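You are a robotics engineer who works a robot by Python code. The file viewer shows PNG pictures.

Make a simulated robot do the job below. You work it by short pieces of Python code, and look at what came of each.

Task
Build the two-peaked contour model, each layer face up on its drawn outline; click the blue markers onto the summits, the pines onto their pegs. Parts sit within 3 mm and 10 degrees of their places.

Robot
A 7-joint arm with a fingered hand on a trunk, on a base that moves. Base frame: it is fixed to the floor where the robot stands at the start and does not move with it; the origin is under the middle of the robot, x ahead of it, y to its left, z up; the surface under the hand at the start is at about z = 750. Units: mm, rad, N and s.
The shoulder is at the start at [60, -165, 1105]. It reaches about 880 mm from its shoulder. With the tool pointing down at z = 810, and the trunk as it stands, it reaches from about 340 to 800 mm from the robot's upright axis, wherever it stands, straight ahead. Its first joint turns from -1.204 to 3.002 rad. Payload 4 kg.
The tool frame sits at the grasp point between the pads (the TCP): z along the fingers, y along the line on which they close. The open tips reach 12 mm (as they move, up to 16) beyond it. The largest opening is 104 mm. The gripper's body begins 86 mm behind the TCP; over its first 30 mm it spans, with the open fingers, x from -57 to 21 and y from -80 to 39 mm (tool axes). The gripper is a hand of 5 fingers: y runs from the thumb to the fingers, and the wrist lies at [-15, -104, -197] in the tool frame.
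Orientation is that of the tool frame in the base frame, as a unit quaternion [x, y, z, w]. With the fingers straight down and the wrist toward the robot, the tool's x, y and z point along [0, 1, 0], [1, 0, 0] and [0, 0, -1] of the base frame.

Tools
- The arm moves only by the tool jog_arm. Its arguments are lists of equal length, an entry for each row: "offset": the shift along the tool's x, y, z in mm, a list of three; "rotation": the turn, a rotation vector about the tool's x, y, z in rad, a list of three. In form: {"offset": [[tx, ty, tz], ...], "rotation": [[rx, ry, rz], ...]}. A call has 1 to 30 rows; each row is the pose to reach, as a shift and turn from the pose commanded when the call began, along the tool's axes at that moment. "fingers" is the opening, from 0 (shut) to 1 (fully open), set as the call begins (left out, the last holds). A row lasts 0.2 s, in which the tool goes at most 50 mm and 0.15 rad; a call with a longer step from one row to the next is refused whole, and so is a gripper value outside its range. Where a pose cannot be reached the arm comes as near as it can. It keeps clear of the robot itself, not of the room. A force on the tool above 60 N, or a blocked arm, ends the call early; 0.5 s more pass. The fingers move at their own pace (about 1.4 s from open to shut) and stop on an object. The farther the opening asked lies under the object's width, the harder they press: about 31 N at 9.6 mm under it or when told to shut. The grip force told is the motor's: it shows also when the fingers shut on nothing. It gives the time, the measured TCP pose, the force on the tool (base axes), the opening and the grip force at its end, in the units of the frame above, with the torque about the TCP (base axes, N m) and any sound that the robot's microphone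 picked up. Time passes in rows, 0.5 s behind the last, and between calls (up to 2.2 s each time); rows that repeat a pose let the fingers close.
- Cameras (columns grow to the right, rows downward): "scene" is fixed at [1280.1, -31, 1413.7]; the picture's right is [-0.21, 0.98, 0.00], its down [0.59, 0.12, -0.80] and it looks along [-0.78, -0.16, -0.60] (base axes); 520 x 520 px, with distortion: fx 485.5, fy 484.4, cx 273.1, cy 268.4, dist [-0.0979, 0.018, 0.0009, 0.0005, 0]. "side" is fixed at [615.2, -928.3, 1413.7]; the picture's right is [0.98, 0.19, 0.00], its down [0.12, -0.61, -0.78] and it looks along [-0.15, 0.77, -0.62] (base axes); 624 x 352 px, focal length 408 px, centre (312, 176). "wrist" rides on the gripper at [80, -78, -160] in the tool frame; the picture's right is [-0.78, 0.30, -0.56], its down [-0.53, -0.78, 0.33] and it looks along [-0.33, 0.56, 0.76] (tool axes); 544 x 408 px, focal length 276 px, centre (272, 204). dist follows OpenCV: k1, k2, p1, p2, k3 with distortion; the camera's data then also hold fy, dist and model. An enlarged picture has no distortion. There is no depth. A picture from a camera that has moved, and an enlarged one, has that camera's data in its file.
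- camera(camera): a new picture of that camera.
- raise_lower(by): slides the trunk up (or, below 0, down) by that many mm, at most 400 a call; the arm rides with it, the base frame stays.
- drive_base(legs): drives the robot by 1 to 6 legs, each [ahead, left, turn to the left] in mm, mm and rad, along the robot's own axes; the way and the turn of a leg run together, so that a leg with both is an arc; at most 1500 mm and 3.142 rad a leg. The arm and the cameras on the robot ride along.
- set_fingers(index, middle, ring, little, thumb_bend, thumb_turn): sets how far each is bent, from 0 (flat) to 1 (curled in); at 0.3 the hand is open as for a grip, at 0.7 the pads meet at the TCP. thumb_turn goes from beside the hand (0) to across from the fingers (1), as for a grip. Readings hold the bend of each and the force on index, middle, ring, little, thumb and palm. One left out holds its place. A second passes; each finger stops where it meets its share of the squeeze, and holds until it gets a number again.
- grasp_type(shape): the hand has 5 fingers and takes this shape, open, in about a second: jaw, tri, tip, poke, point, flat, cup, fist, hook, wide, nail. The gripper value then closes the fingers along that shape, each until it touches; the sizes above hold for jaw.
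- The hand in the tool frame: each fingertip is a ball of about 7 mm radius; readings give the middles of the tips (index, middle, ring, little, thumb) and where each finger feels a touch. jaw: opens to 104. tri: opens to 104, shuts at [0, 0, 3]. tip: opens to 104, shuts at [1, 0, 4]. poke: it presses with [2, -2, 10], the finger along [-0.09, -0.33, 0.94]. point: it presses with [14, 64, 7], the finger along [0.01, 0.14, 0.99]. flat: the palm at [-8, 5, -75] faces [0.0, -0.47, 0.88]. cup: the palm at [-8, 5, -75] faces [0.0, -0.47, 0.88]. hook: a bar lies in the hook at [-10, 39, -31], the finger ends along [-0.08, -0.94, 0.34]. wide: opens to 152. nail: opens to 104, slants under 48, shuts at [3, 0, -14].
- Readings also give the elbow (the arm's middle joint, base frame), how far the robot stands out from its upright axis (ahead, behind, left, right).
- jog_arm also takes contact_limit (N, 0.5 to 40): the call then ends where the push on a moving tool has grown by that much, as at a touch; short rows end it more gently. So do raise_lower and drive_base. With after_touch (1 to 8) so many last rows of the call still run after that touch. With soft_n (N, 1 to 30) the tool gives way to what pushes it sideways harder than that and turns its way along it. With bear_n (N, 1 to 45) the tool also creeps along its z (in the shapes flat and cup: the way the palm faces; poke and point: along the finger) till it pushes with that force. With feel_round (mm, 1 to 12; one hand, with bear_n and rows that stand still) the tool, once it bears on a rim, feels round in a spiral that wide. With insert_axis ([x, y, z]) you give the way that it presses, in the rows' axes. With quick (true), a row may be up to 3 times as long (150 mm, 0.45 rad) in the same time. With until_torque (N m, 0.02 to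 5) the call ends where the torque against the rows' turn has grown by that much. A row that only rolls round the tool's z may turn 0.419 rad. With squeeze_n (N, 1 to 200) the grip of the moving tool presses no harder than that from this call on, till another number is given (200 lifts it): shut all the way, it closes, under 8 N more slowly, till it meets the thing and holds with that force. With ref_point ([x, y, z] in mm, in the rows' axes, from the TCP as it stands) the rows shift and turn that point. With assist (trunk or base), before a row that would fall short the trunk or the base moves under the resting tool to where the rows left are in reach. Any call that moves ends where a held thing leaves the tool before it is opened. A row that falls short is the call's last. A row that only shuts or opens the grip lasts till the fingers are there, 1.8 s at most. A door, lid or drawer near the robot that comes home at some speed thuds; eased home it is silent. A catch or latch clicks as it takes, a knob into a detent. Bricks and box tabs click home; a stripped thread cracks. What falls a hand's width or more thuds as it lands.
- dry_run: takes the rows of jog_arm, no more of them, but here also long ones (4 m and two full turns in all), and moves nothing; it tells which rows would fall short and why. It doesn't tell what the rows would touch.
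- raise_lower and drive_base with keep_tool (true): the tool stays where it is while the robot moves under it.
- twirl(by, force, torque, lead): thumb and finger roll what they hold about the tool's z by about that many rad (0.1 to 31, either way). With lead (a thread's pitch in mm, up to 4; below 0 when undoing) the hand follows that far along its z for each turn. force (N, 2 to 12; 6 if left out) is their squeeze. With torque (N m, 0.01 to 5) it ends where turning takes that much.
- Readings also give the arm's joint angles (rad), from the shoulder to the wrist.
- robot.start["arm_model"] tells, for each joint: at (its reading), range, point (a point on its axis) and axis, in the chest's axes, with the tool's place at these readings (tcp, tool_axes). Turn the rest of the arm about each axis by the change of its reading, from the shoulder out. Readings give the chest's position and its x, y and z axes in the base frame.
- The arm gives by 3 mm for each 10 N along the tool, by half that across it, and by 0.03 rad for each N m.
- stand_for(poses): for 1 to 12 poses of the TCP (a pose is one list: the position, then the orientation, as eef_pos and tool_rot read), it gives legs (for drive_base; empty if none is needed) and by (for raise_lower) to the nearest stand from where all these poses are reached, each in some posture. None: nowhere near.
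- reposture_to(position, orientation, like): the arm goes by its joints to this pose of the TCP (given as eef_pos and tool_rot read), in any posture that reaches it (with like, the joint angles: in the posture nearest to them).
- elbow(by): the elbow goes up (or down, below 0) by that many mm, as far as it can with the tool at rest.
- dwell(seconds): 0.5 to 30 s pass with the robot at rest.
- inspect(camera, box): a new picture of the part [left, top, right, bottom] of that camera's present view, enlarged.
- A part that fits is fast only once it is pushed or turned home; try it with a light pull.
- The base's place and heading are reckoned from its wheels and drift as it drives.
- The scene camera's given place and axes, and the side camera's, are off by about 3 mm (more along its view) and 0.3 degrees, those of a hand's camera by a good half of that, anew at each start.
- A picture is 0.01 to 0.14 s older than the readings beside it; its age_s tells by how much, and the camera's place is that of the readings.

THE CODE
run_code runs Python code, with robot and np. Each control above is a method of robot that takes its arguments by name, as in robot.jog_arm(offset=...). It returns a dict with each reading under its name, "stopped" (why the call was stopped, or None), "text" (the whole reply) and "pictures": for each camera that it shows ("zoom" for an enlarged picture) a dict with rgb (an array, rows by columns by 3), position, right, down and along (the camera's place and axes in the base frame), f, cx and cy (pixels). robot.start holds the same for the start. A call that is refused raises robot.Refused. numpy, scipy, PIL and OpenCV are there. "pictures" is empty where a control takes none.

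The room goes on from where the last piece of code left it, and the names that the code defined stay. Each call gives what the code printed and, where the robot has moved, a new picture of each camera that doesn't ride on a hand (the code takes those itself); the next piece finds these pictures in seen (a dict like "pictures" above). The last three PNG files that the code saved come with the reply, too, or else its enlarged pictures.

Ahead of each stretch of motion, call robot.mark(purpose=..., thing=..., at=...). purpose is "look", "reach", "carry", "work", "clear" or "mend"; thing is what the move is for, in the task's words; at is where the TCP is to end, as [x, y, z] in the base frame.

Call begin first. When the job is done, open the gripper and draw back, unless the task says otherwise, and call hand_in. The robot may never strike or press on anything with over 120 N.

Request:
begin()

```text
The code runs in /workdir/runs/start0.
time_s: 0.0
eef_pos: [518.0, -62.7, 1088.2]
tool_rot: [0.707, 0.707, 0.0, -0.001]
force: [-0.5, -0.3, -0.2]
torque: [0.0, 0.02, -0.01]
width: 103.5
gripper_force: 0.1
shape: jaw
bend: [0.3, 0.3, 0.3, 0.3, 0.3, 0.97]
finger forces: [0.0, 0.1, 0.0, 0.0, 0.0, 0.1]
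fingertips: [[6.2, 58.0, 2.7], [-10.9, 59.1, 4.1], [-27.6, 58.8, -0.1], [-43.4, 57.1, -18.6], [0.0, -59.2, 1.6]]
joint angles: [1.524, 0.562, -0.915, 1.946, 1.086, -1.965, 1.089]
elbow: [356.3, -334.5, 1099.9]
trunk travel left (down, up): [-600.0, 310.0]
robot x, y, heading: [-1.5, -2.1, -0.0]
stands out: [594.0, 240.0, 240.0, 412.0]
chest position: [2.0, -3.0, 1105.5]
chest axes: [[1.0, 0.0, -0.0027], [0.0, 1.0, 0.0021], [0.0027, -0.0021, 1.0]]
at 0 s; pictures: scene, side
```

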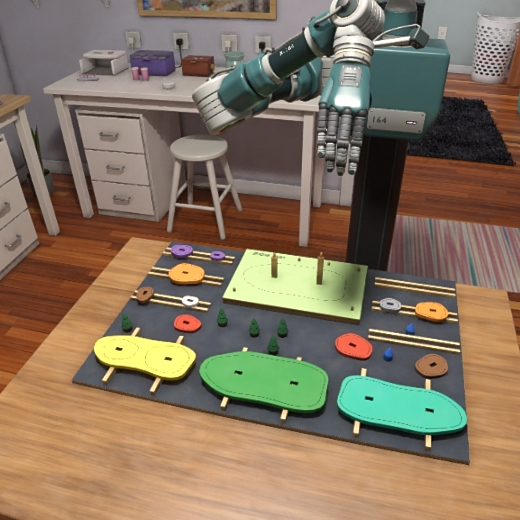

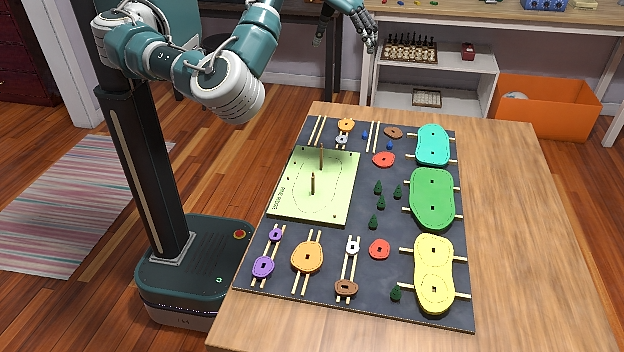

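```python
import numpy as np, cv2, json
from PIL import Image
print(robot.start.keys())
print(robot.start['arm_model'])
for k,v in robot.start['pictures'].items():
    print(k,{a:(b if a!='rgb' else b.shape) for a,b in v.items()})
def save(p,name): Image.fromarray(p['rgb']).save(name)
r=robot.inspect(camera='scene',box=[60,220,480,480]); z=r['pictures']['zoom']; print({a:(b if a!='rgb' else b.shape) for a,b in z.items()}); save(z,'a.png')
r=robot.inspect(camera='side',box=[220,100,490,345]); z=r['pictures']['zoom']; print({a:(b if a!='rgb' else b.shape) for a,b in z.items()}); save(z,'b.png')
r=robot.camera(camera='wrist'); z=r['pictures']['wrist']; print({a:(b if a!='rgb' else b.shape) for a,b in z.items()}); save(z,'c.png')
```

```text
dict_keys(['stopped', 'text', 'time_s', 'eef_pos', 'tool_rot', 'force', 'torque', 'width', 'gripper_force', 'shape', 'bend', 'finger forces', 'fingertips', 'joint angles', 'elbow', 'trunk travel left (down, up)', 'robot x, y, heading', 'stands out', 'chest position', 'chest axes', 'pictures', 'arm_model'])
{'at': [1.52437, 0.56269, -0.91438, 1.94569, 1.08612, -1.96542, 1.08961], 'range': [[-1.15192, 2.96706], [-0.40143, 2.56563], [-2.56563, 2.56563], [0.03491, 2.51327], [-2.86234, 2.86234], [-2.00713, 2.00713], [-3.00197, 3.00197]], 'point': [[57.0, -92.7, 0.3], [57.0, -162.7, 0.4], [143.2, -217.1, -3.2], [353.3, -330.6, 0.1], [383.4, -251.7, 61.3], [406.9, -73.2, 183.5], [440.2, -73.4, 139.7]], 'axis': [[0.0, -1.0, 0.0021], [-0.0436, -0.0021, -0.999], [0.8451, -0.5335, -0.0357], [-0.2907, -0.5145, 0.8067], [0.1082, 0.82, 0.562], [0.7057, -0.4615, 0.5376], [0.6048, -0.0028, -0.7964]], 'slides': [False, False, False, False, False, False, False], 'tcp': [512.1, -58.9, -13.3], 'tool_axes': [[0.0005, 1.0, -0.0031], [1.0, -0.0005, 0.0038], [0.0038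, -0.0031, -1.0]]}
scene {'position': array([1280.1,  -31. , 1413.7]), 'right': array([-0.2068,  0.9784,  0.    ]), 'down': array([ 0.59  ,  0.1247, -0.7978]), 'along': array([-0.7805, -0.1649, -0.603 ]), 'f': 485.5, 'cx': 273.1, 'cy': 268.4, 'fy': 484.4, 'dist': array([-0.0979,  0.018 ,  0.0009,  0.0005,  0.    ]), 'model': 'radial', 'age_s': 0.021, 'rgb': (520, 520, 3)}
wrist {'position': array([ 440.3,   16.3, 1248.7]), 'right': array([ 0.2969, -0.7757,  0.5569]), 'down': array([-0.7777, -0.5348, -0.3303]), 'along': array([ 0.554, -0.335, -0.762]), 'f': 275.7, 'cx': 272.0, 'cy': 204.0, 'age_s': 0.036, 'rgb': (408, 544, 3)}
side {'position': array([ 615.2, -928.3, 1413.7]), 'right': array([0.982, 0.189, 0.   ]), 'down': array([ 0.1175, -0.6106, -0.7832]), 'along': array([-0.148 ,  0.7691, -0.6218]), 'f': 408.3, 'cx': 312.0, 'cy': 176.0, 'age_s': 0.046, 'rgb': (352, 624, 3)}
{'position': array([1280.1,  -31. , 1413.7]), 'right': array([-0.2068,  0.9784,  0.    ]), 'down': array([ 0.59  ,  0.1247, -0.7978]), 'along': array([-0.7805, -0.1649, -0.603 ]), 'f': 579.5, 'cx': 264.2, 'cy': 169.7, 'age_s': 0.021, 'rgb': (520, 520, 3)}
{'position': array([ 615.2, -928.3, 1413.7]), 'right': array([0.982, 0.189, 0.   ]), 'down': array([ 0.1175, -0.6106, -0.7832]), 'along': array([-0.148 ,  0.7691, -0.6218]), 'f': 586.6, 'cx': 250.2, 'cy': 109.2, 'age_s': 0.046, 'rgb': (352, 624, 3)}
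{'position': array([ 440.3,   16.3, 1248.7]), 'right': array([ 0.2969, -0.7757,  0.5569]), 'down': array([-0.7777, -0.5348, -0.3303]), 'along': array([ 0.554, -0.335, -0.762]), 'f': 275.7, 'cx': 272.0, 'cy': 204.0, 'age_s': 0.036, 'rgb': (408, 544, 3)}
at 0 s; pictures: a.png, b.png, c.png
```

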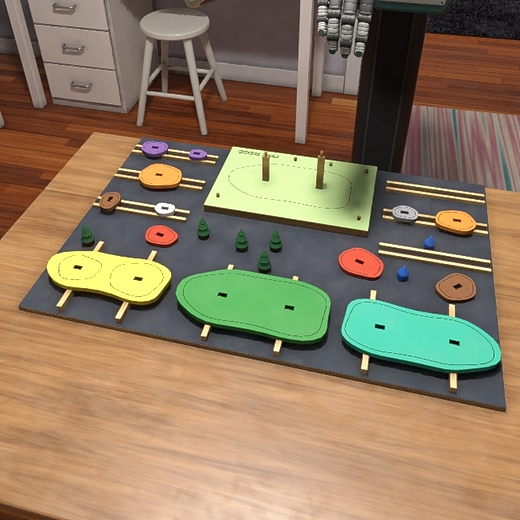

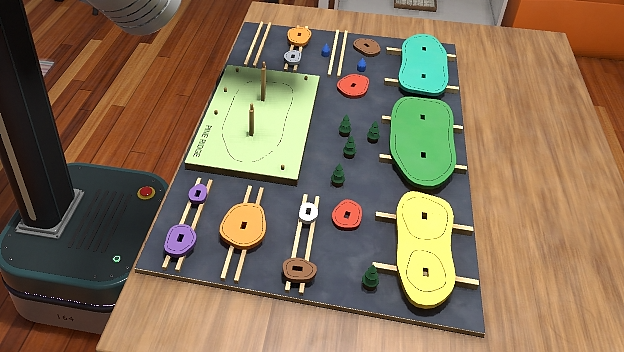

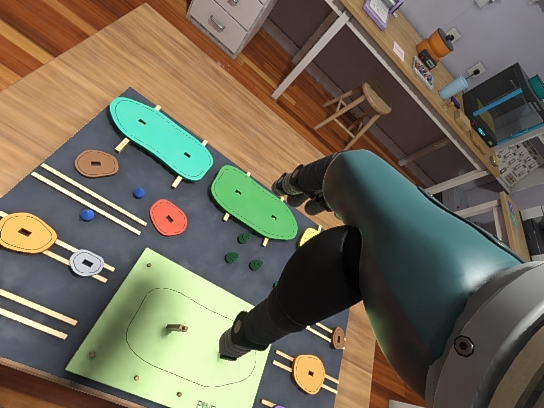

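```python
def zoom(cam,box):
    return robot.inspect(camera=cam,box=[int(b) for b in box])['pictures']['zoom']
def proj(p,X):
    X=np.asarray(X,float)-p['position']
    a=X@p['along']; x=X@p['right']/a; y=X@p['down']/a
    if 'dist' in p:
        k1,k2,p1,p2,k3=p['dist']; r2=x*x+y*y; s=1+k1*r2+k2*r2*r2+k3*r2**3
        x,y=x*s+2*p1*x*y+p2*(r2+2*x*x), y*s+p1*(r2+2*y*y)+2*p2*x*y
    return np.stack([p['cx']+p['f']*x,p['cy']+p.get('fy',p['f'])*y],-1)
def ray(p,u,v):
    d=p['along']+p['right']*(u-p['cx'])/p['f']+p['down']*(v-p['cy'])/p.get('fy',p['f'])
    return d/np.linalg.norm(d)
def onz(p,u,v,z):
    d=ray(p,u,v); return p['position']+d*(z-p['position'][2])/d[2]
def tri(*obs):
    A=np.zeros((3,3));b=np.zeros(3)
    for p,u,v in obs:
        d=ray(p,u,v);M=np.eye(3)-np.outer(d,d);A+=M;b+=M@p['position']
    X=np.linalg.solve(A,b)
    return X,[round(float(np.linalg.norm(np.cross(X-p['position'],ray(p,u,v)))),2) for p,u,v in obs]
z1=zoom('scene',[215,215,375,335]);save(z1,'a.png')
z2=zoom('side',[255,135,375,235]);save(z2,'b.png')
z3=zoom('scene',[325,270,475,390]);save(z3,'c.png')
for z in (z1,z2,z3): print(z['f'],z['cx'],z['cy'],z['rgb'].shape)
```

```text
1570.7 188.6 238.5 (520, 520, 3)
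1437.2 301.4 144.3 (352, 624, 3)
1635.1 -175.2 47.6 (520, 520, 3)
at 0 s; pictures: a.png, b.png, c.png
```

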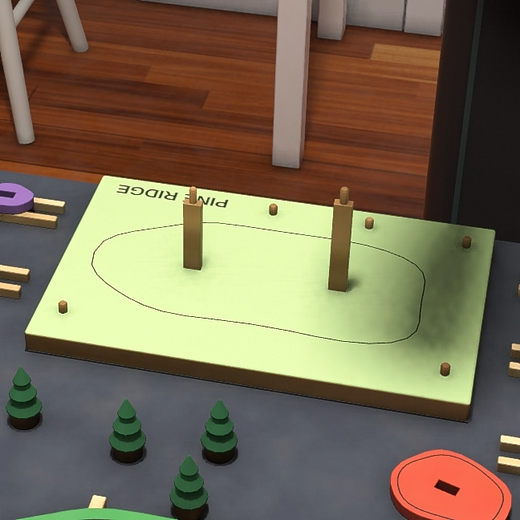

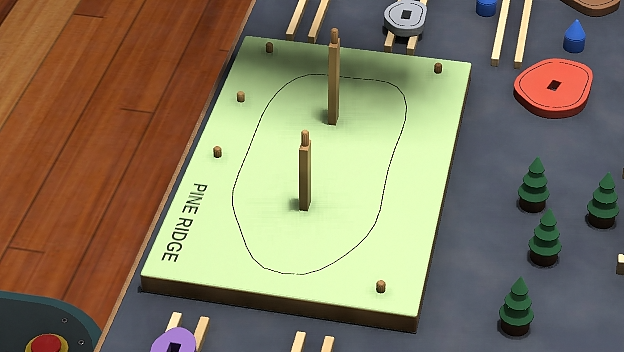

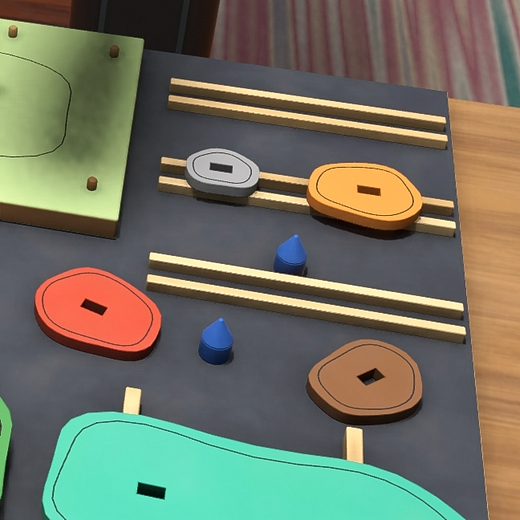

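```python
def tiles(cam,x0,y0,x1,y1,w,h):
    T=[]
    for y in np.arange(y0,y1,h*0.8):
        for x in np.arange(x0,x1,w*0.8):
            W,H=(520,520) if cam=='scene' else (624,352)
            xx=min(x,W-w); yy=min(y,H-h)
            T.append(zoom(cam,[xx,yy,xx+w,yy+h]))
    return T
import time
t=time.time()
TS=tiles('scene',65,225,470,450,86,86)
TD=tiles('side',225,105,470,320,104,58)
print(len(TS),len(TD),time.time()-t)
def ortho(T,z,xr,yr,res):
    # picture: up = +x, left = +y
    xs=np.arange(xr[1],xr[0],-res); ys=np.arange(yr[1],yr[0],-res)
    Xg,Yg=np.meshgrid(xs,ys,indexing='ij')
    P=np.stack([Xg,Yg,np.full_like(Xg,z)],-1)
    out=np.zeros(Xg.shape+(3,),np.uint8); best=np.full(Xg.shape,-1e9)
    for p in T:
        uv=proj(p,P); H,W=p['rgb'].shape[:2]
        m=np.minimum(np.minimum(uv[...,0],W-1-uv[...,0]),np.minimum(uv[...,1],H-1-uv[...,1]))
        sel=(m>best)&(m>0)&(((P-p['position'])@p['along'])>0)
        if not sel.any(): continue
        im=cv2.remap(p['rgb'],(uv[...,0]-0.5).astype(np.float32),(uv[...,1]-0.5).astype(np.float32),cv2.INTER_LINEAR)
        out[sel]=im[sel]; best[sel]=m[sel]
    return out
def grid(im,xr,yr,res,step=50):
    im=im.copy()
    for x in np.arange(np.ceil(xr[0]/step)*step,xr[1],step):
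        r=int(round((xr[1]-x)/res)); cv2.line(im,(0,r),(12,r),(255,255,255),1); cv2.putText(im,str(int(x)),(14,r+4),0,0.4,(255,255,255),1)
    for y in np.arange(np.ceil(yr[0]/step)*step,yr[1],step):
        c=int(round((yr[1]-y)/res)); cv2.line(im,(c,0),(c,12),(255,255,255),1); cv2.putText(im,str(int(y)),(c-12,24),0,0.4,(255,255,255),1)
    return im
xr,yr=(280,830),(-520,260)
Image.fromarray(grid(ortho(TS,770,xr,yr,0.65),xr,yr,0.65)).save('a.png')
Image.fromarray(grid(ortho(TD,770,xr,yr,0.65),xr,yr,0.65)).save('b.png')
```

```text
24 15 23.305831909179688
at 0 s; pictures: a.png, b.png
```

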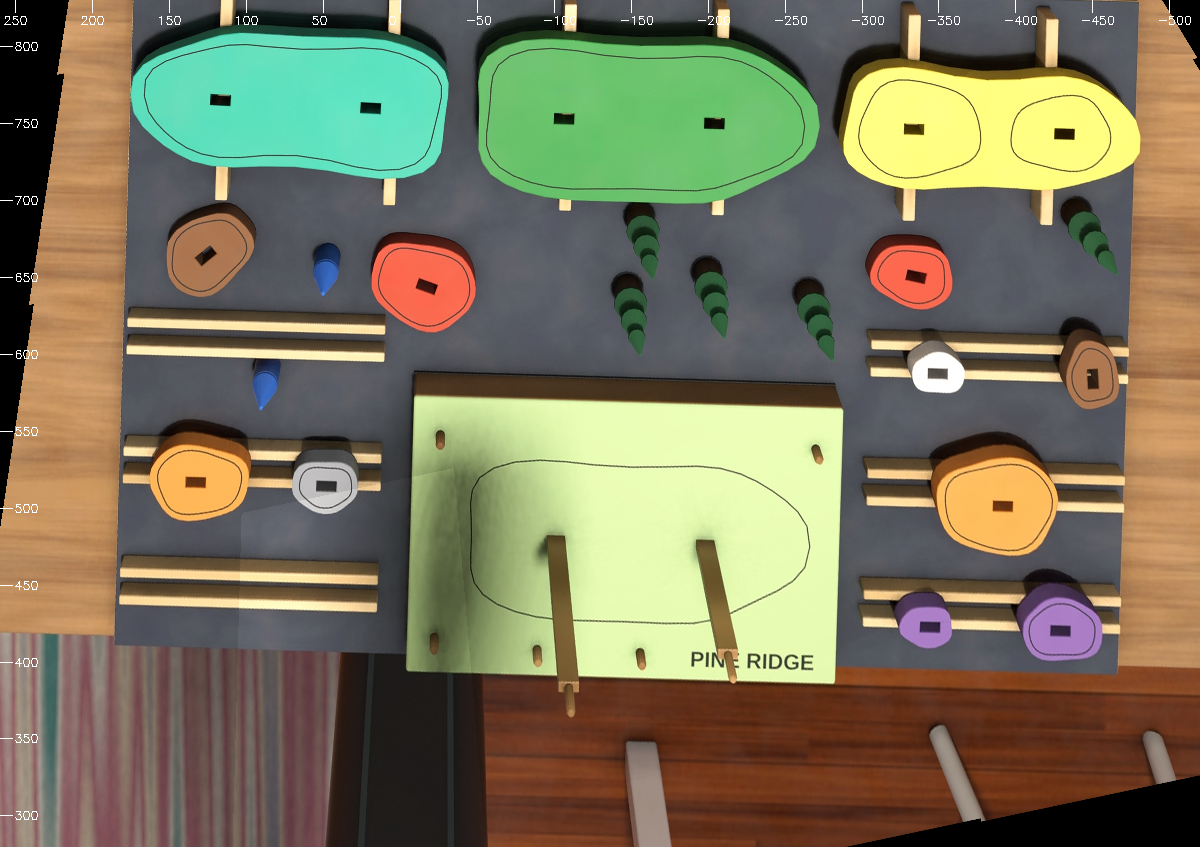

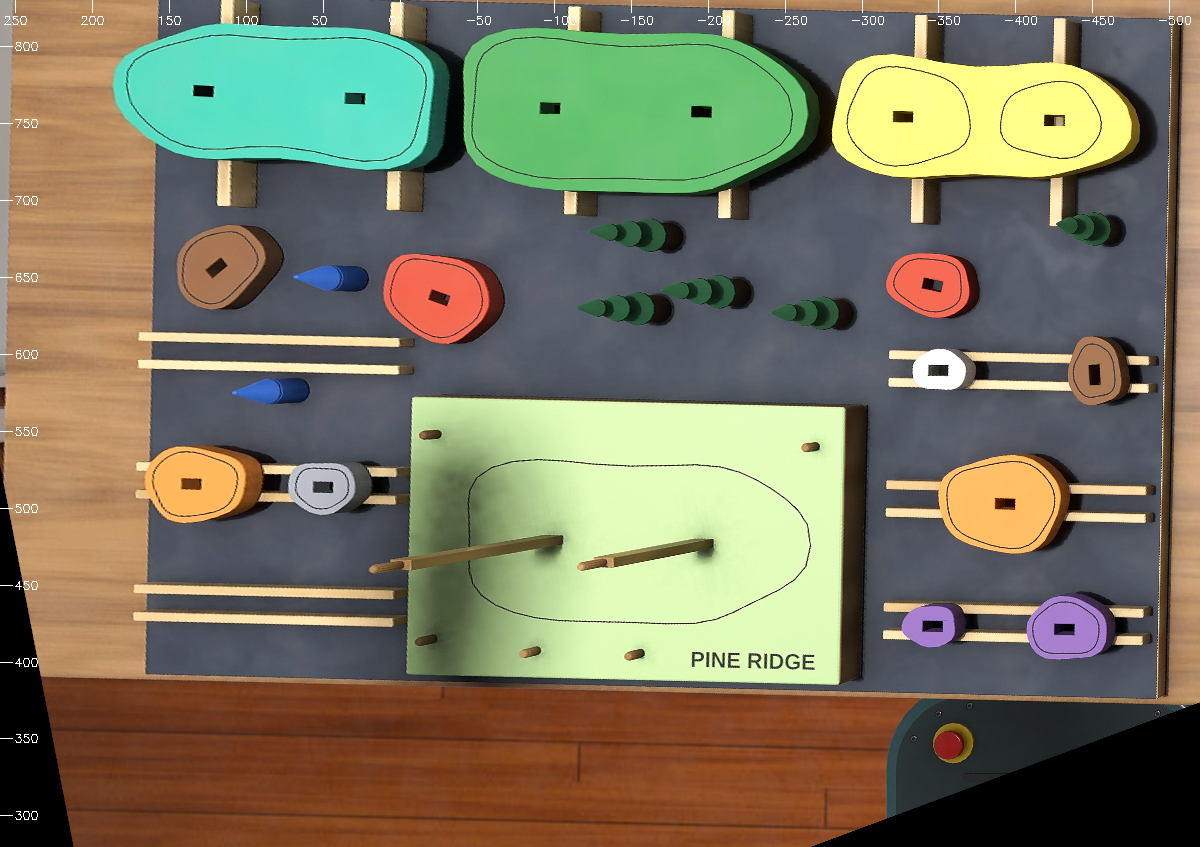

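```python
def zat(cam,X,half):
    p=robot.start['pictures'][cam]; u,v=proj(p,X)
    W,H=(520,520) if cam=='scene' else (624,352)
    hw=half; hh=half*H/W
    return zoom(cam,[round(u-hw),round(v-hh),round(u+hw),round(v+hh)])
def up(im,k): return cv2.resize(im,None,fx=k,fy=k,interpolation=cv2.INTER_CUBIC)
za=zat('scene',[478,-150,810],40); zb=zat('side',[478,-150,810],54)
Image.fromarray(up(za['rgb'],2)).save('a.png'); Image.fromarray(up(zb['rgb'],2)).save('b.png')
zc=zat('scene',[640,-200,770],43); zd=zat('scene',[620,60,770],43)
Image.fromarray(np.hstack([zc['rgb'],zd['rgb']])).save('c.png')
print(za['f'],zb['f'])
```

```text
3139.5 2356.1
at 0 s; pictures: a.png, b.png, c.png
```

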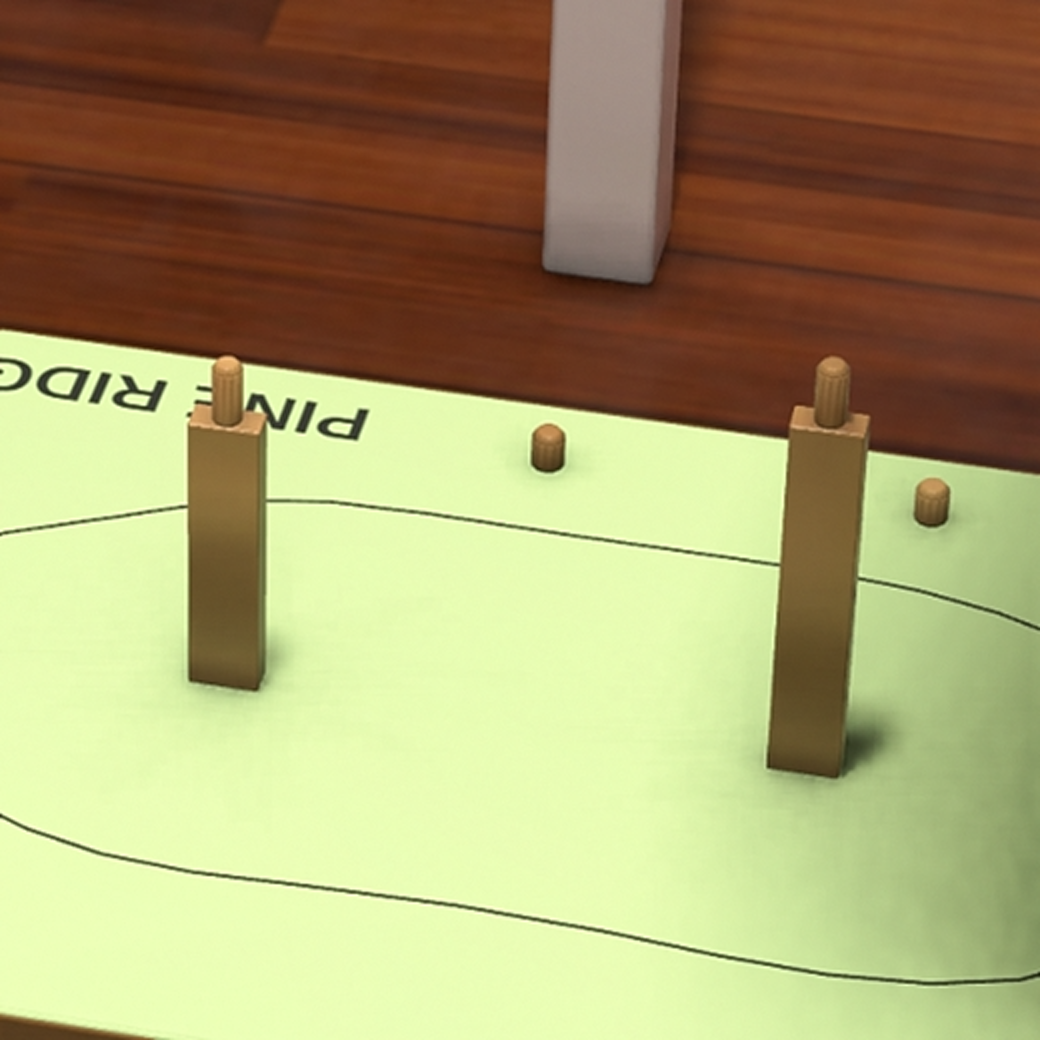

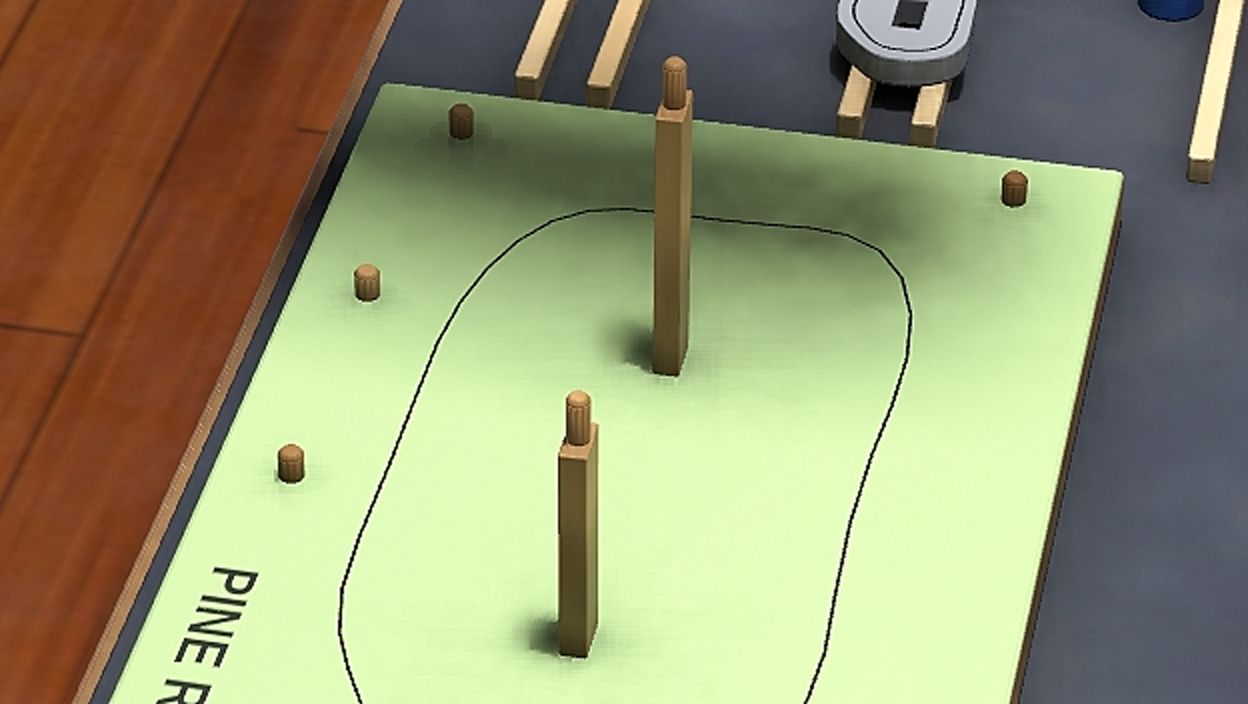

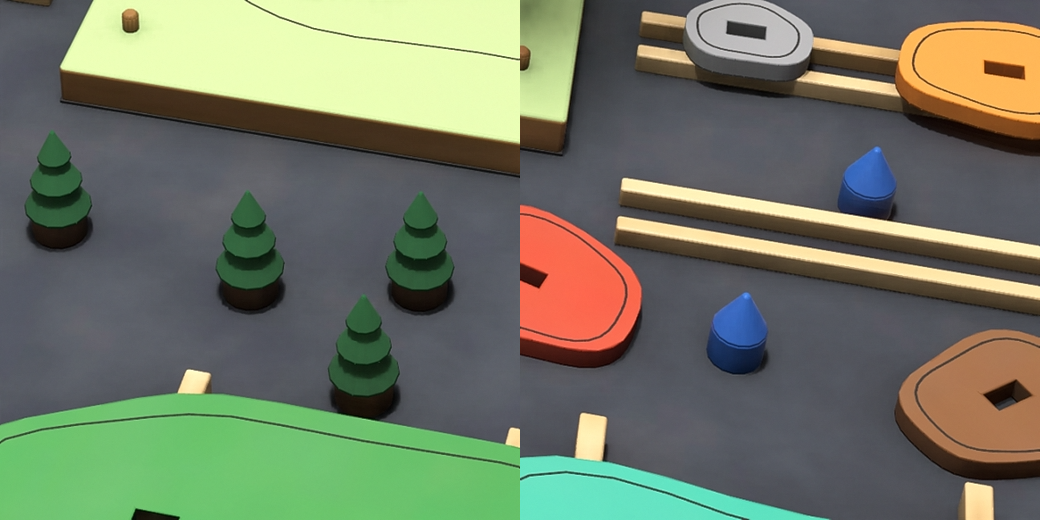

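```python
np.set_printoptions(precision=2,suppress=True,linewidth=160)
def T2(a,b): return tri((za,a[0]/2,a[1]/2),(zb,b[0]/2,b[1]/2))
print('pin B top',T2((227.5,366),(578.5,400)))
print('pin A top',T2((833.5,368),(675,66)))
print('B top corner +x,-y',T2((188,426),(589,459)))
print('A top corner +x,-y',T2((789,429),(685,123)))
print('B bot corner +x,-y',T2((189,682),(587,657)))
print('A bot corner +x,-y',T2((767,768),(679,376)))
print('peg',T2((548,433),(291,452)))
print('peg',T2((932,487),(367,272)))
# stereo heights by slots
pieces={'teal':(766,68,215,110),'green':(755,-155,240,120),'yellow':(748,-378,215,100),
 'oL':(503,-390,100,90),'rL':(642,-20,90,80),'bL':(662,122,80,80),'pL':(421,-430,70,60),'gray':(514,48,60,56),'white':(588,-349,50,50),
 'oS':(516,133,80,76),'rS':(648,-338,70,64),'bS':(586,-450,60,60),'pS':(423,-344,50,50)}
def slots(T,z,c,res=0.2):
    x,y,ly,lx=c; xr=(x-lx/2,x+lx/2); yr=(y-ly/2,y+ly/2)
    return ortho(T,z,xr,yr,res),xr,yr
ims=[]
for n in ['oL','rL','bL','pL','gray']:
    c=pieces[n]; c=(c[0],c[1],100,100); z=762 if n in('rL','bL','rS') else 770
    ims.append(np.vstack([slots(TS,z,c,0.33)[0],slots(TD,z,c,0.33)[0]]))
Image.fromarray(np.hstack(ims)).save('a.png')
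ims=[]
for n in ['white','oS','rS','bS','pS']:
    c=pieces[n]; c=(c[0],c[1],80,80); z=762 if n in('rL','bL','rS') else 770
    ims.append(np.vstack([slots(TS,z,c,0.27)[0],slots(TD,z,c,0.27)[0]]))
Image.fromarray(np.hstack(ims)).save('b.png')
```

```text
pin B top (array([ 477.11, -197.83,  833.43]), [0.06, 0.06])
pin A top (array([ 479.81, -100.8 ,  849.55]), [0.35, 0.35])
B top corner +x,-y (array([ 480.41, -203.54,  823.19]), [0.04, 0.04])
A top corner +x,-y (array([ 483.15, -106.76,  839.29]), [0.32, 0.32])
B bot corner +x,-y (array([ 480.13, -203.58,  770.61]), [0.01, 0.01])
A bot corner +x,-y (array([ 482.81, -106.63,  770.86]), [0.21, 0.21])
peg (array([ 405.86, -155.82,  776.23]), [0.11, 0.11])
peg (array([407.61, -88.86, 776.25]), [0.26, 0.26])
at 0 s; pictures: a.png, b.png
```

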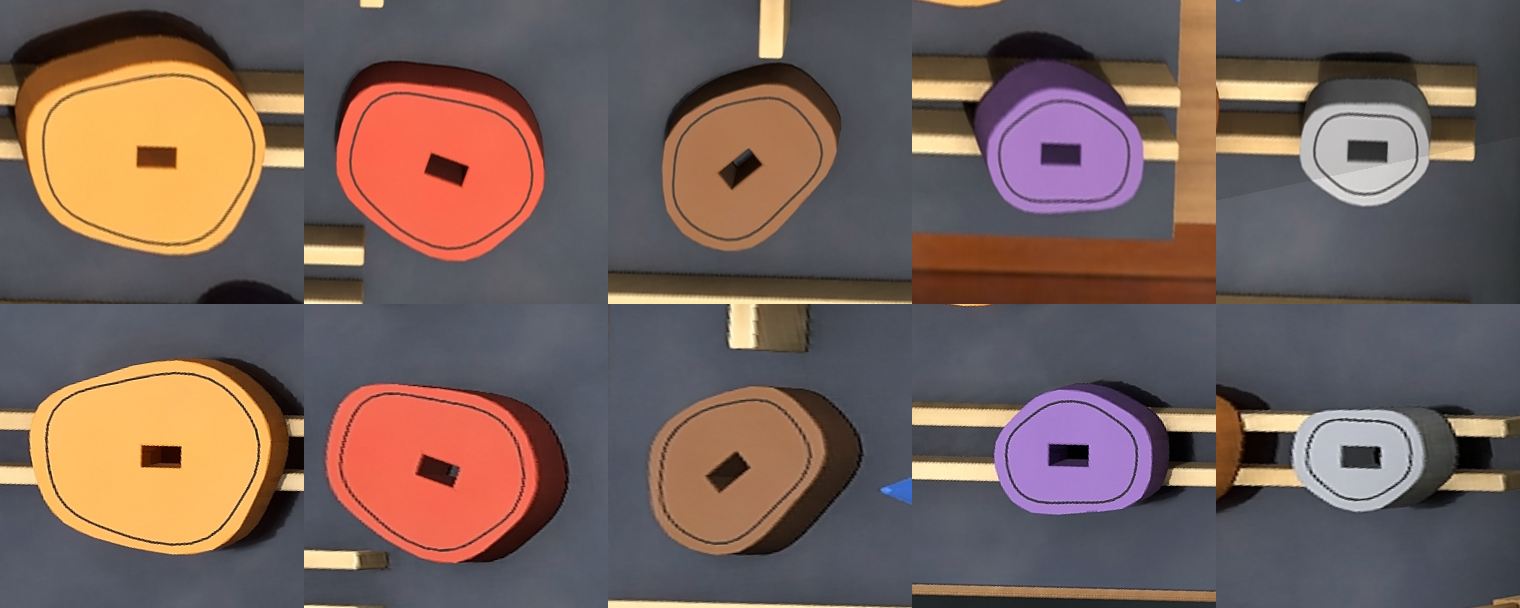

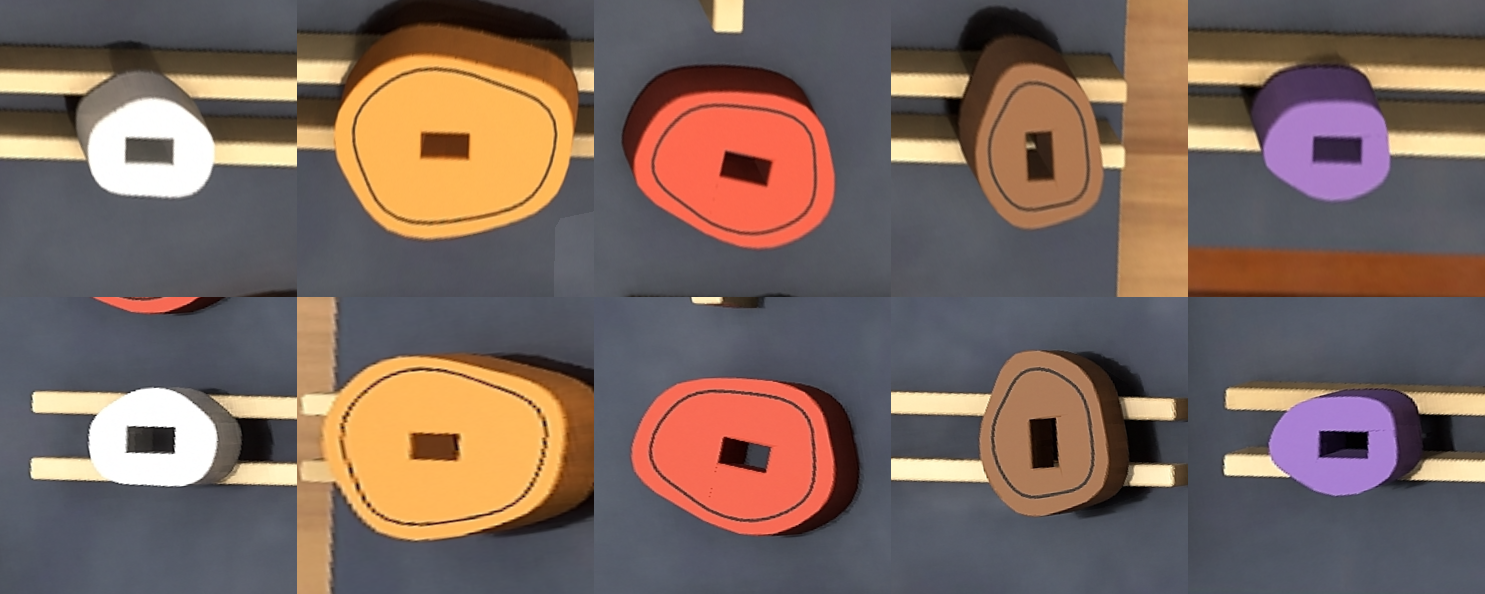

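```python
from scipy import ndimage as ndi
from scipy.optimize import least_squares, minimize
from scipy.spatial.transform import Rotation as Rot
slot0={'teal1':(768,119,777),'teal2':(763,21,777),'green1':(757,-102,777),'green2':(755,-200,777),'yellow1':(751,-330,777),'yellow2':(748,-428,777),
 'oL':(502,-392,770),'rL':(639,-21,762),'bL':(659,123,762),'pL':(421,-430,770),'gray':(514,49,770),'white':(588,-349,770),
 'oS':(516,134,770),'rS':(646,-340,762),'bS':(586,-450,770),'pS':(423,-344,770)}
def slot_fit(T,c,z,res=0.1,h=12,dbg=None):
    xr=(c[0]-h,c[0]+h); yr=(c[1]-h,c[1]+h)
    im=ortho(T,z,xr,yr,res).astype(float)
    n=im.shape[0]; ii,jj=np.mgrid[:im.shape[0],:im.shape[1]]
    rr=np.hypot(ii-n/2,jj-n/2)*res
    ref=np.median(im[(rr>8.5)&(rr<10.5)],0)
    d=np.linalg.norm(ndi.gaussian_filter(im,(1,1,0))-ref,axis=-1)
    thr=0.5*np.median(d[rr<2.5])
    m=ndi.binary_opening(d>thr,iterations=3)
    lab,_=ndi.label(m); k=np.bincount(lab[(rr<3)&(lab>0)]).argmax(); m=ndi.binary_fill_holes(lab==k)
    cn=max(cv2.findContours(m.astype(np.uint8),cv2.RETR_EXTERNAL,cv2.CHAIN_APPROX_NONE)[0],key=len)[:,0,:]
    P=np.stack([xr[1]-cn[:,1]*res,yr[1]-cn[:,0]*res],-1)
    (cx,cy),(w,hh),a=cv2.minAreaRect(P.astype(np.float32))
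    if w<hh: w,hh,a=hh,w,a+90
    def f(q):
        ca,sa=np.cos(q[2]),np.sin(q[2]); D=P-q[:2]; u=D@[ca,sa]; v=D@[-sa,ca]
        return np.maximum(abs(u)-q[3]/2,abs(v)-q[4]/2)
    q=least_squares(f,[cx,cy,np.radians(a),w,hh],loss='soft_l1',f_scale=0.1).x
    ang=(np.degrees(q[2]))%180-90   # turn of the long axis from +y
    if dbg is not None:
        o=im.astype(np.uint8).copy(); o[cn[:,1],cn[:,0]]=(255,0,255); dbg.append(o[::2,::2])
    return np.array([q[0],q[1],z]),ang,q[3]+res,q[4]+res
S0=robot.start['pictures']['scene']; D0=robot.start['pictures']['side']
def tri_pts(*o):
    A=np.zeros((3,3));b=np.zeros(3);ds=[]
    for c,X in o:
        d=(X-c)/np.linalg.norm(X-c);M=np.eye(3)-np.outer(d,d);A+=M;b+=M@c;ds.append((c,M))
    X=np.linalg.solve(A,b); return X,np.linalg.norm(ds[0][1]@(X-ds[0][0]))
SL={};dbg=[]
for n,c in slot0.items():
    a=slot_fit(TS,c,c[2],dbg=dbg); b=slot_fit(TD,c,c[2],dbg=dbg)
    X,e=tri_pts((S0['position'],a[0]),(D0['position'],b[0]))
    SL[n]=(X,a[1],b[1])
    print(n,X,round(e,2),'ang',round(a[1],1),round(b[1],1),'size',np.array(a[2:]),np.array(b[2:]))
Image.fromarray(np.vstack([np.hstack(dbg[i*8:i*8+8]) for i in range(4)])).save('a.png')
```

```text
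teal1 [769.82 115.88 776.78] 0.69 ang -3.8 -2.4 size [13.15  6.89] [12.89  7.05]
teal2 [764.95  19.1  776.65] 0.42 ang -3.1 -2.4 size [13.16  7.02] [13.02  7.13]
green1 [ 758.44 -105.61  776.56] 0.07 ang -2.4 -1.7 size [13.15  6.73] [13.    7.23]
green2 [ 755.9  -202.51  776.48] 0.49 ang -2.0 -1.4 size [13.08  6.99] [13.1   7.13]
yellow1 [ 752.38 -331.39  776.05] 1.07 ang -1.4 -1.4 size [12.91  6.7 ] [12.92  7.13]
yellow2 [ 749.7  -428.49  775.97] 1.51 ang -1.7 -1.5 size [12.98  6.99] [13.03  7.03]
oL [ 502.01 -391.92  769.64] 0.88 ang -1.9 -1.3 size [12.99  6.79] [13.07  7.15]
rL [636.66 -16.87 762.79] 0.19 ang -19.9 -16.6 size [14.57  8.46] [14.31  9.19]
bL [658.04 127.48 761.11] 1.96 ang 38.9 -90.0 size [13.05  7.08] [23.98 23.99]
pL [ 420.09 -429.81  768.88] 0.93 ang -1.7 -1.4 size [13.1   6.92] [13.13  7.14]
gray [514.11  48.38 770.63] 0.62 ang -1.9 -1.4 size [13.2   6.91] [13.02  7.24]
white [ 588.97 -349.22  770.45] 0.83 ang -1.7 -1.3 size [12.88  6.66] [12.94  7.11]
oS [516.36 133.49 770.62] 0.85 ang -1.6 -1.5 size [13.09  6.81] [13.    7.21]
rS [ 644.79 -338.71  763.13] 0.91 ang -12.4 -12.3 size [13.39  7.5 ] [13.21  7.3 ]
bS [ 585.74 -450.28  770.23] 1.27 ang -87.6 -86.4 size [13.03  7.06] [13.26  7.15]
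pS [ 422.58 -344.65  769.28] 0.59 ang -1.7 -1.3 size [13.13  6.86] [13.1   7.13]
at 0 s; pictures: a.png
```

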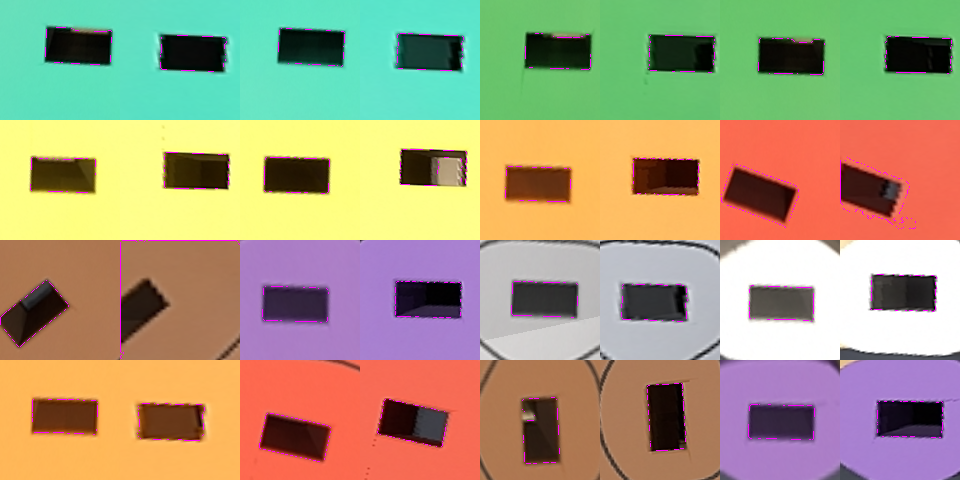

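```python
for n,c in {'rL':(636.7,-17,762.8),'bL':(657,126,762.8)}.items():
    a=slot_fit(TS,c,c[2]); b=slot_fit(TD,c,c[2]); X,e=tri_pts((S0['position'],a[0]),(D0['position'],b[0])); SL[n]=(X,a[1],b[1]); print(n,X,e,a[1:],b[1:])
# pictures of each piece in its slot frame (slot long axis horizontal), from the scene camera and the side camera
def local(T,c,ang,hx,hy,res):
    a=np.radians(ang); ex=np.array([np.cos(a),np.sin(a),0]); ey=np.array([-np.sin(a),np.cos(a),0])
    xs=np.arange(hx,-hx,-res); ys=np.arange(hy,-hy,-res); Xg,Yg=np.meshgrid(xs,ys,indexing='ij')
    P=np.asarray(c)+Xg[...,None]*ex+Yg[...,None]*ey
    out=np.zeros(Xg.shape+(3,),np.uint8); best=np.full(Xg.shape,-1e9)
    for p in T:
        uv=proj(p,P); H,W=p['rgb'].shape[:2]
        m=np.minimum(np.minimum(uv[...,0],W-1-uv[...,0]),np.minimum(uv[...,1],H-1-uv[...,1]))
        sel=(m>best)&(m>0)
        if not sel.any(): continue
        im=cv2.remap(p['rgb'],(uv[...,0]-0.5).astype(np.float32),(uv[...,1]-0.5).astype(np.float32),cv2.INTER_LINEAR)
        out[sel]=im[sel]; best[sel]=m[sel]
    return out
ANG={n:(v[1]+v[2])/2 for n,v in SL.items()}
rows=[]
for names,h,res in ((['oL','rL','bL','pL','gray','white'],48,0.38),(['oS','rS','bS','pS'],40,0.38*40/48)):
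    r1=np.hstack([local(TS,SL[n][0],ANG[n],h,h,res)[:250,:250] for n in names]); r2=np.hstack([local(TD,SL[n][0],ANG[n],h,h,res)[:250,:250] for n in names])
    rows.append(np.vstack([r1,r2]))
Image.fromarray(rows[0]).save('a.png');Image.fromarray(rows[1]).save('b.png')
big={'base':(np.array([478.4,-149.3,770.7]),-1.6)}
for n in('green','teal','yellow'):
    a,b=SL[n+'1'][0],SL[n+'2'][0]; d=a-b; big[n]=((a+b)/2,np.degrees(np.arctan2(-d[0],d[1])))
print(big)
Image.fromarray(np.vstack([np.hstack([local(T,big[n][0],big[n][1]+(180 if n=='teal' else 0),62,125,0.4) for T in (TS,TD)]) for n in big])).save('c.png')
```

```text
rL [637.24 -16.73 763.56] 0.3773843354019133 (np.float64(-19.877346768061145), np.float64(13.205207724502918), np.float64(7.003852600827923)) (np.float64(-19.58002692214565), np.float64(12.997416706632), np.float64(7.131190168845731))
bL [657.09 128.54 763.7 ] 0.808324653132246 (np.float64(38.75814322330555), np.float64(12.983461065620935), np.float64(7.01196912420309)) (np.float64(39.35943008086281), np.float64(13.13753133819192), np.float64(7.194534801952261))
{'base': (array([ 478.4, -149.3,  770.7]), -1.6), 'green': (array([ 757.17, -154.06,  776.52]), np.float64(-1.4988817562096008)), 'teal': (array([767.39,  67.49, 776.72]), np.float64(-2.879182133590363)), 'yellow': (array([ 751.04, -379.94,  776.01]), np.float64(-1.579391534326997))}
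at 0 s; pictures: a.png, b.png, c.png
```

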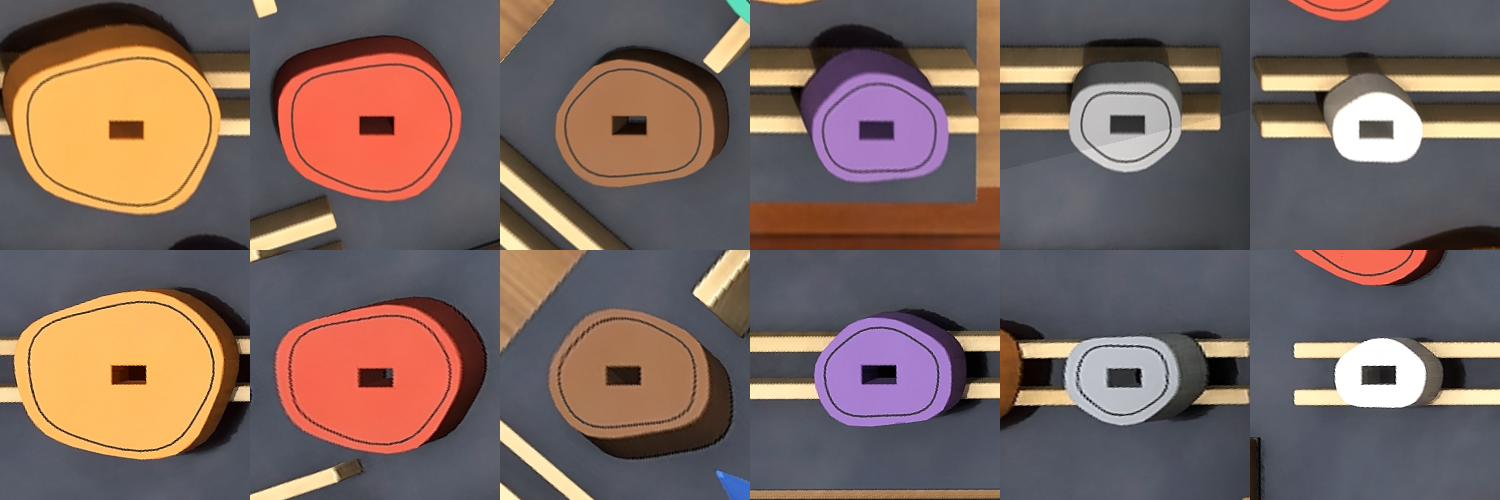

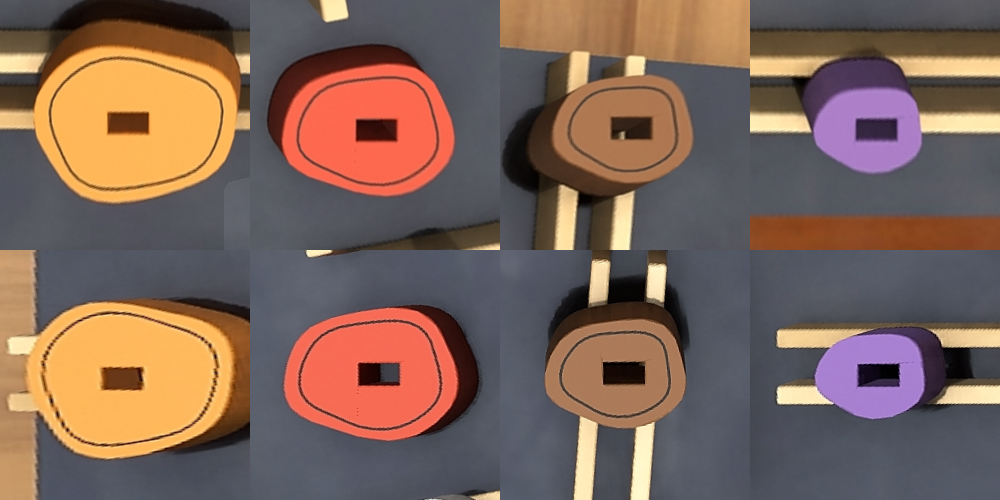

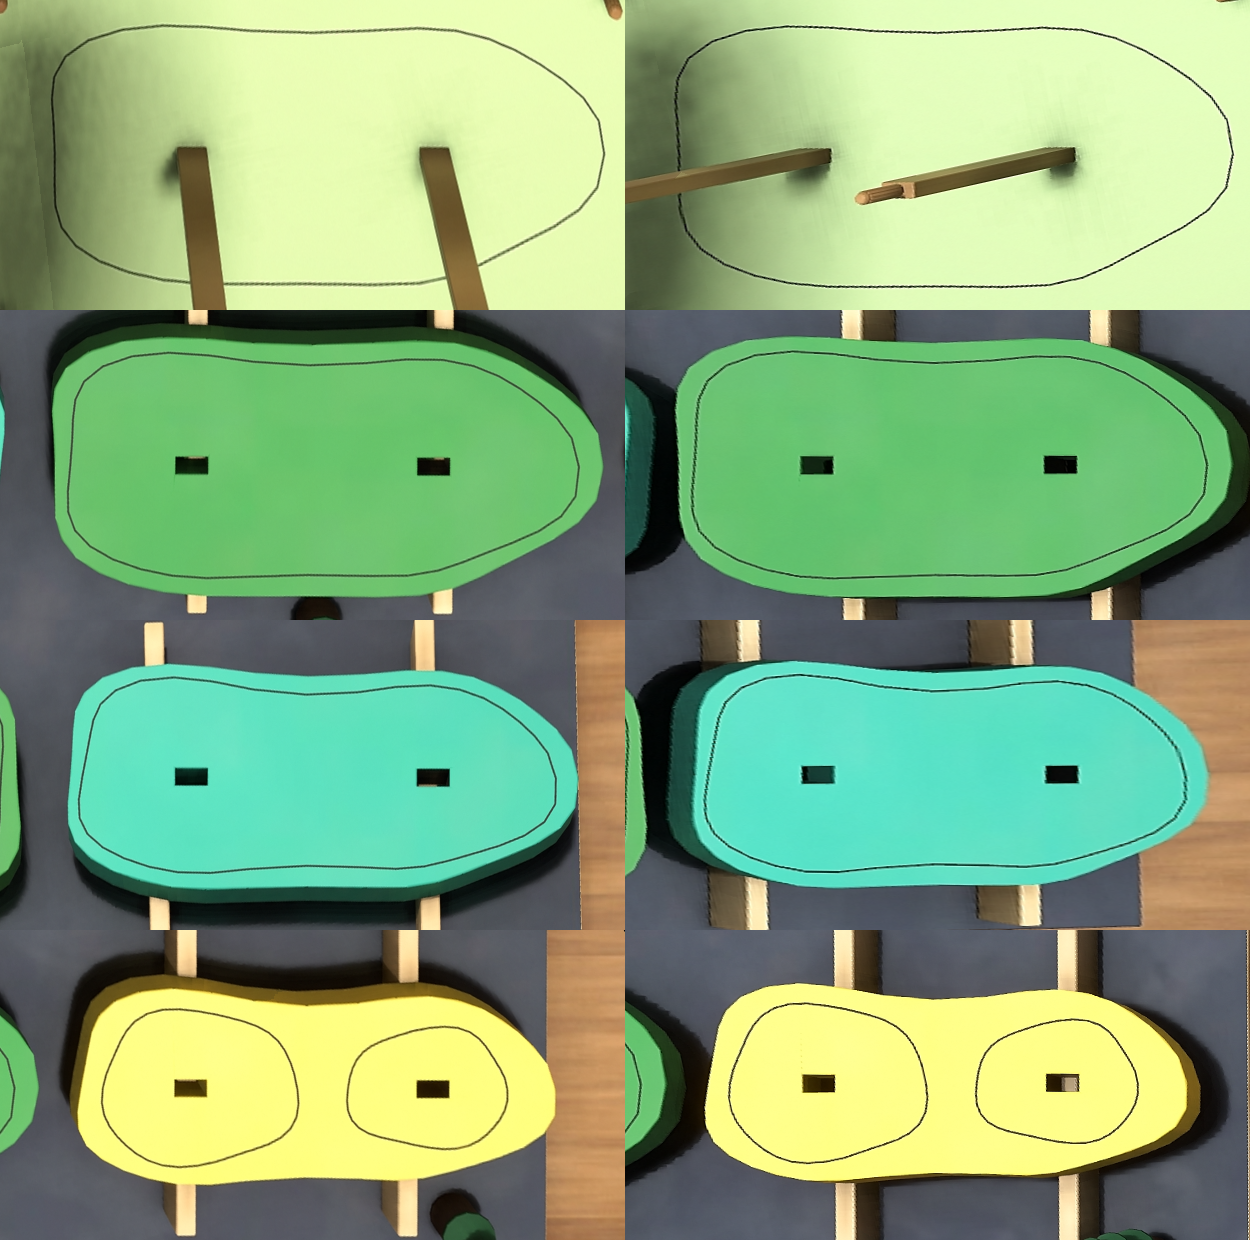

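```python
TH=np.radians(np.arange(0,360,3))
def sample(T,P):
    out=np.zeros(P.shape[:-1]+(3,),np.float32); best=np.full(P.shape[:-1],-1e9)
    for p in T:
        uv=proj(p,P); H,W=p['rgb'].shape[:2]
        m=np.minimum(np.minimum(uv[...,0],W-1-uv[...,0]),np.minimum(uv[...,1],H-1-uv[...,1]))
        sel=(m>best)&(m>0)
        if not sel.any(): continue
        im=cv2.remap(p['rgb'].astype(np.float32),(uv[...,0]-0.5).astype(np.float32),(uv[...,1]-0.5).astype(np.float32),cv2.INTER_LINEAR)
        out[sel]=im[sel]; best[sel]=m[sel]
    return out
RR=np.arange(0,55,0.1)
def polar(T,c,ang):
    a=TH+np.radians(ang)
    P=np.asarray(c)+np.stack([np.cos(a)[:,None]*RR,np.sin(a)[:,None]*RR,np.zeros((len(a),len(RR)))],-1)
    return sample(T,P)
def profiles(T,n,has_line,ang=None):
    X=SL[n][0]; ang=ANG[n] if ang is None else ang
    c=slot_fit(T,X,X[2])[0]
    im=polar(T,c,ang); ref=np.median(im[:,(RR>8)&(RR<9.5)].reshape(-1,3),0)
    d=ndi.gaussian_filter1d(np.linalg.norm(im-ref,axis=-1),1.5,axis=1)/np.linalg.norm(ref)
    line=[];edge=[]
    for k in range(len(TH)):
        i=int(np.argmax((d[k]>0.16)&(RR>8.3)))
        if has_line:
            j=i+int(np.argmax(d[k,i:i+12])); line.append(RR[j])
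            i=int(np.argmax((d[k]>0.11)&(RR>RR[j]+1.8)))
        edge.append(RR[i])
    return np.array(line),np.array(edge)
PR={}
for n in ['yellow1','yellow2','oL','rL','bL','pL','gray','white','oS','rS','bS','pS']:
    hl=n not in('white','pS')
    a=profiles(TS,n,hl); b=profiles(TD,n,hl)
    med=lambda v: ndi.median_filter(v,3,mode='wrap')
    PR[n]=(med((a[0]+b[0])/2) if hl else None, med(np.minimum(a[1],b[1])))
FLIP={'yellow1':0,'yellow2':0}
for chain in (['yellow1','oL','rL','bL','pL','gray','white'],['yellow2','oS','rS','bS','pS']):
    for lo,hi in zip(chain,chain[1:]):
        L=np.roll(PR[lo][0],60*FLIP[lo]); E=PR[hi][1]
        Em=np.roll(E[::-1],1)
        cands={'as is':E,'half turn':np.roll(E,60),'mirror':Em,'mirror half':np.roll(Em,60)}
        sc={k:round(float(np.std(np.clip(v-L-np.median(v-L),-3,3))),2) for k,v in cands.items()}
        FLIP[hi]=0 if sc['as is']<sc['half turn'] else 1
        print(lo,'->',hi,sc,'offset',round(float(np.median(np.roll(E,60*FLIP[hi])-L)),2),'turn needed',round(-1.6-ANG[hi]+180*FLIP[hi],1))
cv=np.full((520,1500,3),255,np.uint8)
for ci,chain in enumerate((['yellow1','oL','rL','bL','pL','gray','white'],['yellow2','oS','rS','bS','pS'])):
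    for n in chain:
        for r,col in ((PR[n][0],(0,0,0)),(PR[n][1] if not n.startswith('y') else None,(255,0,0))):
            if r is None: continue
            r=np.roll(r,60*FLIP[n]); pts=np.stack([380+ci*740-r*np.sin(TH)*7,260-r*np.cos(TH)*7],-1).astype(np.int32)
            cv2.polylines(cv,[pts],True,col,1,cv2.LINE_AA)
Image.fromarray(cv).save('a.png')
```

```text
yellow1 -> oL {'as is': 2.29, 'half turn': 0.08, 'mirror': 1.3, 'mirror half': 2.25} offset -0.2 turn needed 180.0
oL -> rL {'as is': 2.32, 'half turn': 0.12, 'mirror': 1.27, 'mirror half': 2.23} offset -0.45 turn needed 198.1
rL -> bL {'as is': 0.24, 'half turn': 2.27, 'mirror': 2.14, 'mirror half': 1.42} offset -0.43 turn needed -40.7
bL -> pL {'as is': 0.13, 'half turn': 2.13, 'mirror': 1.93, 'mirror half': 1.49} offset -0.2 turn needed -0.0
pL -> gray {'as is': 1.85, 'half turn': 0.29, 'mirror': 1.41, 'mirror half': 1.31} offset -0.4 turn needed 180.1
gray -> white {'as is': 0.15, 'half turn': 1.33, 'mirror': 0.73, 'mirror half': 1.14} offset 0.0 turn needed -0.1
yellow2 -> oS {'as is': 2.19, 'half turn': 0.11, 'mirror': 1.17, 'mirror half': 2.15} offset -0.25 turn needed 179.9
oS -> rS {'as is': 0.32, 'half turn': 2.05, 'mirror': 2.02, 'mirror half': 0.95} offset -0.43 turn needed 10.7
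rS -> bS {'as is': 0.31, 'half turn': 1.91, 'mirror': 1.88, 'mirror half': 0.83} offset -0.25 turn needed 85.4
bS -> pS {'as is': 0.4, 'half turn': 1.89, 'mirror': 1.83, 'mirror half': 0.72} offset -0.1 turn needed -0.1
at 0 s; pictures: a.png
```

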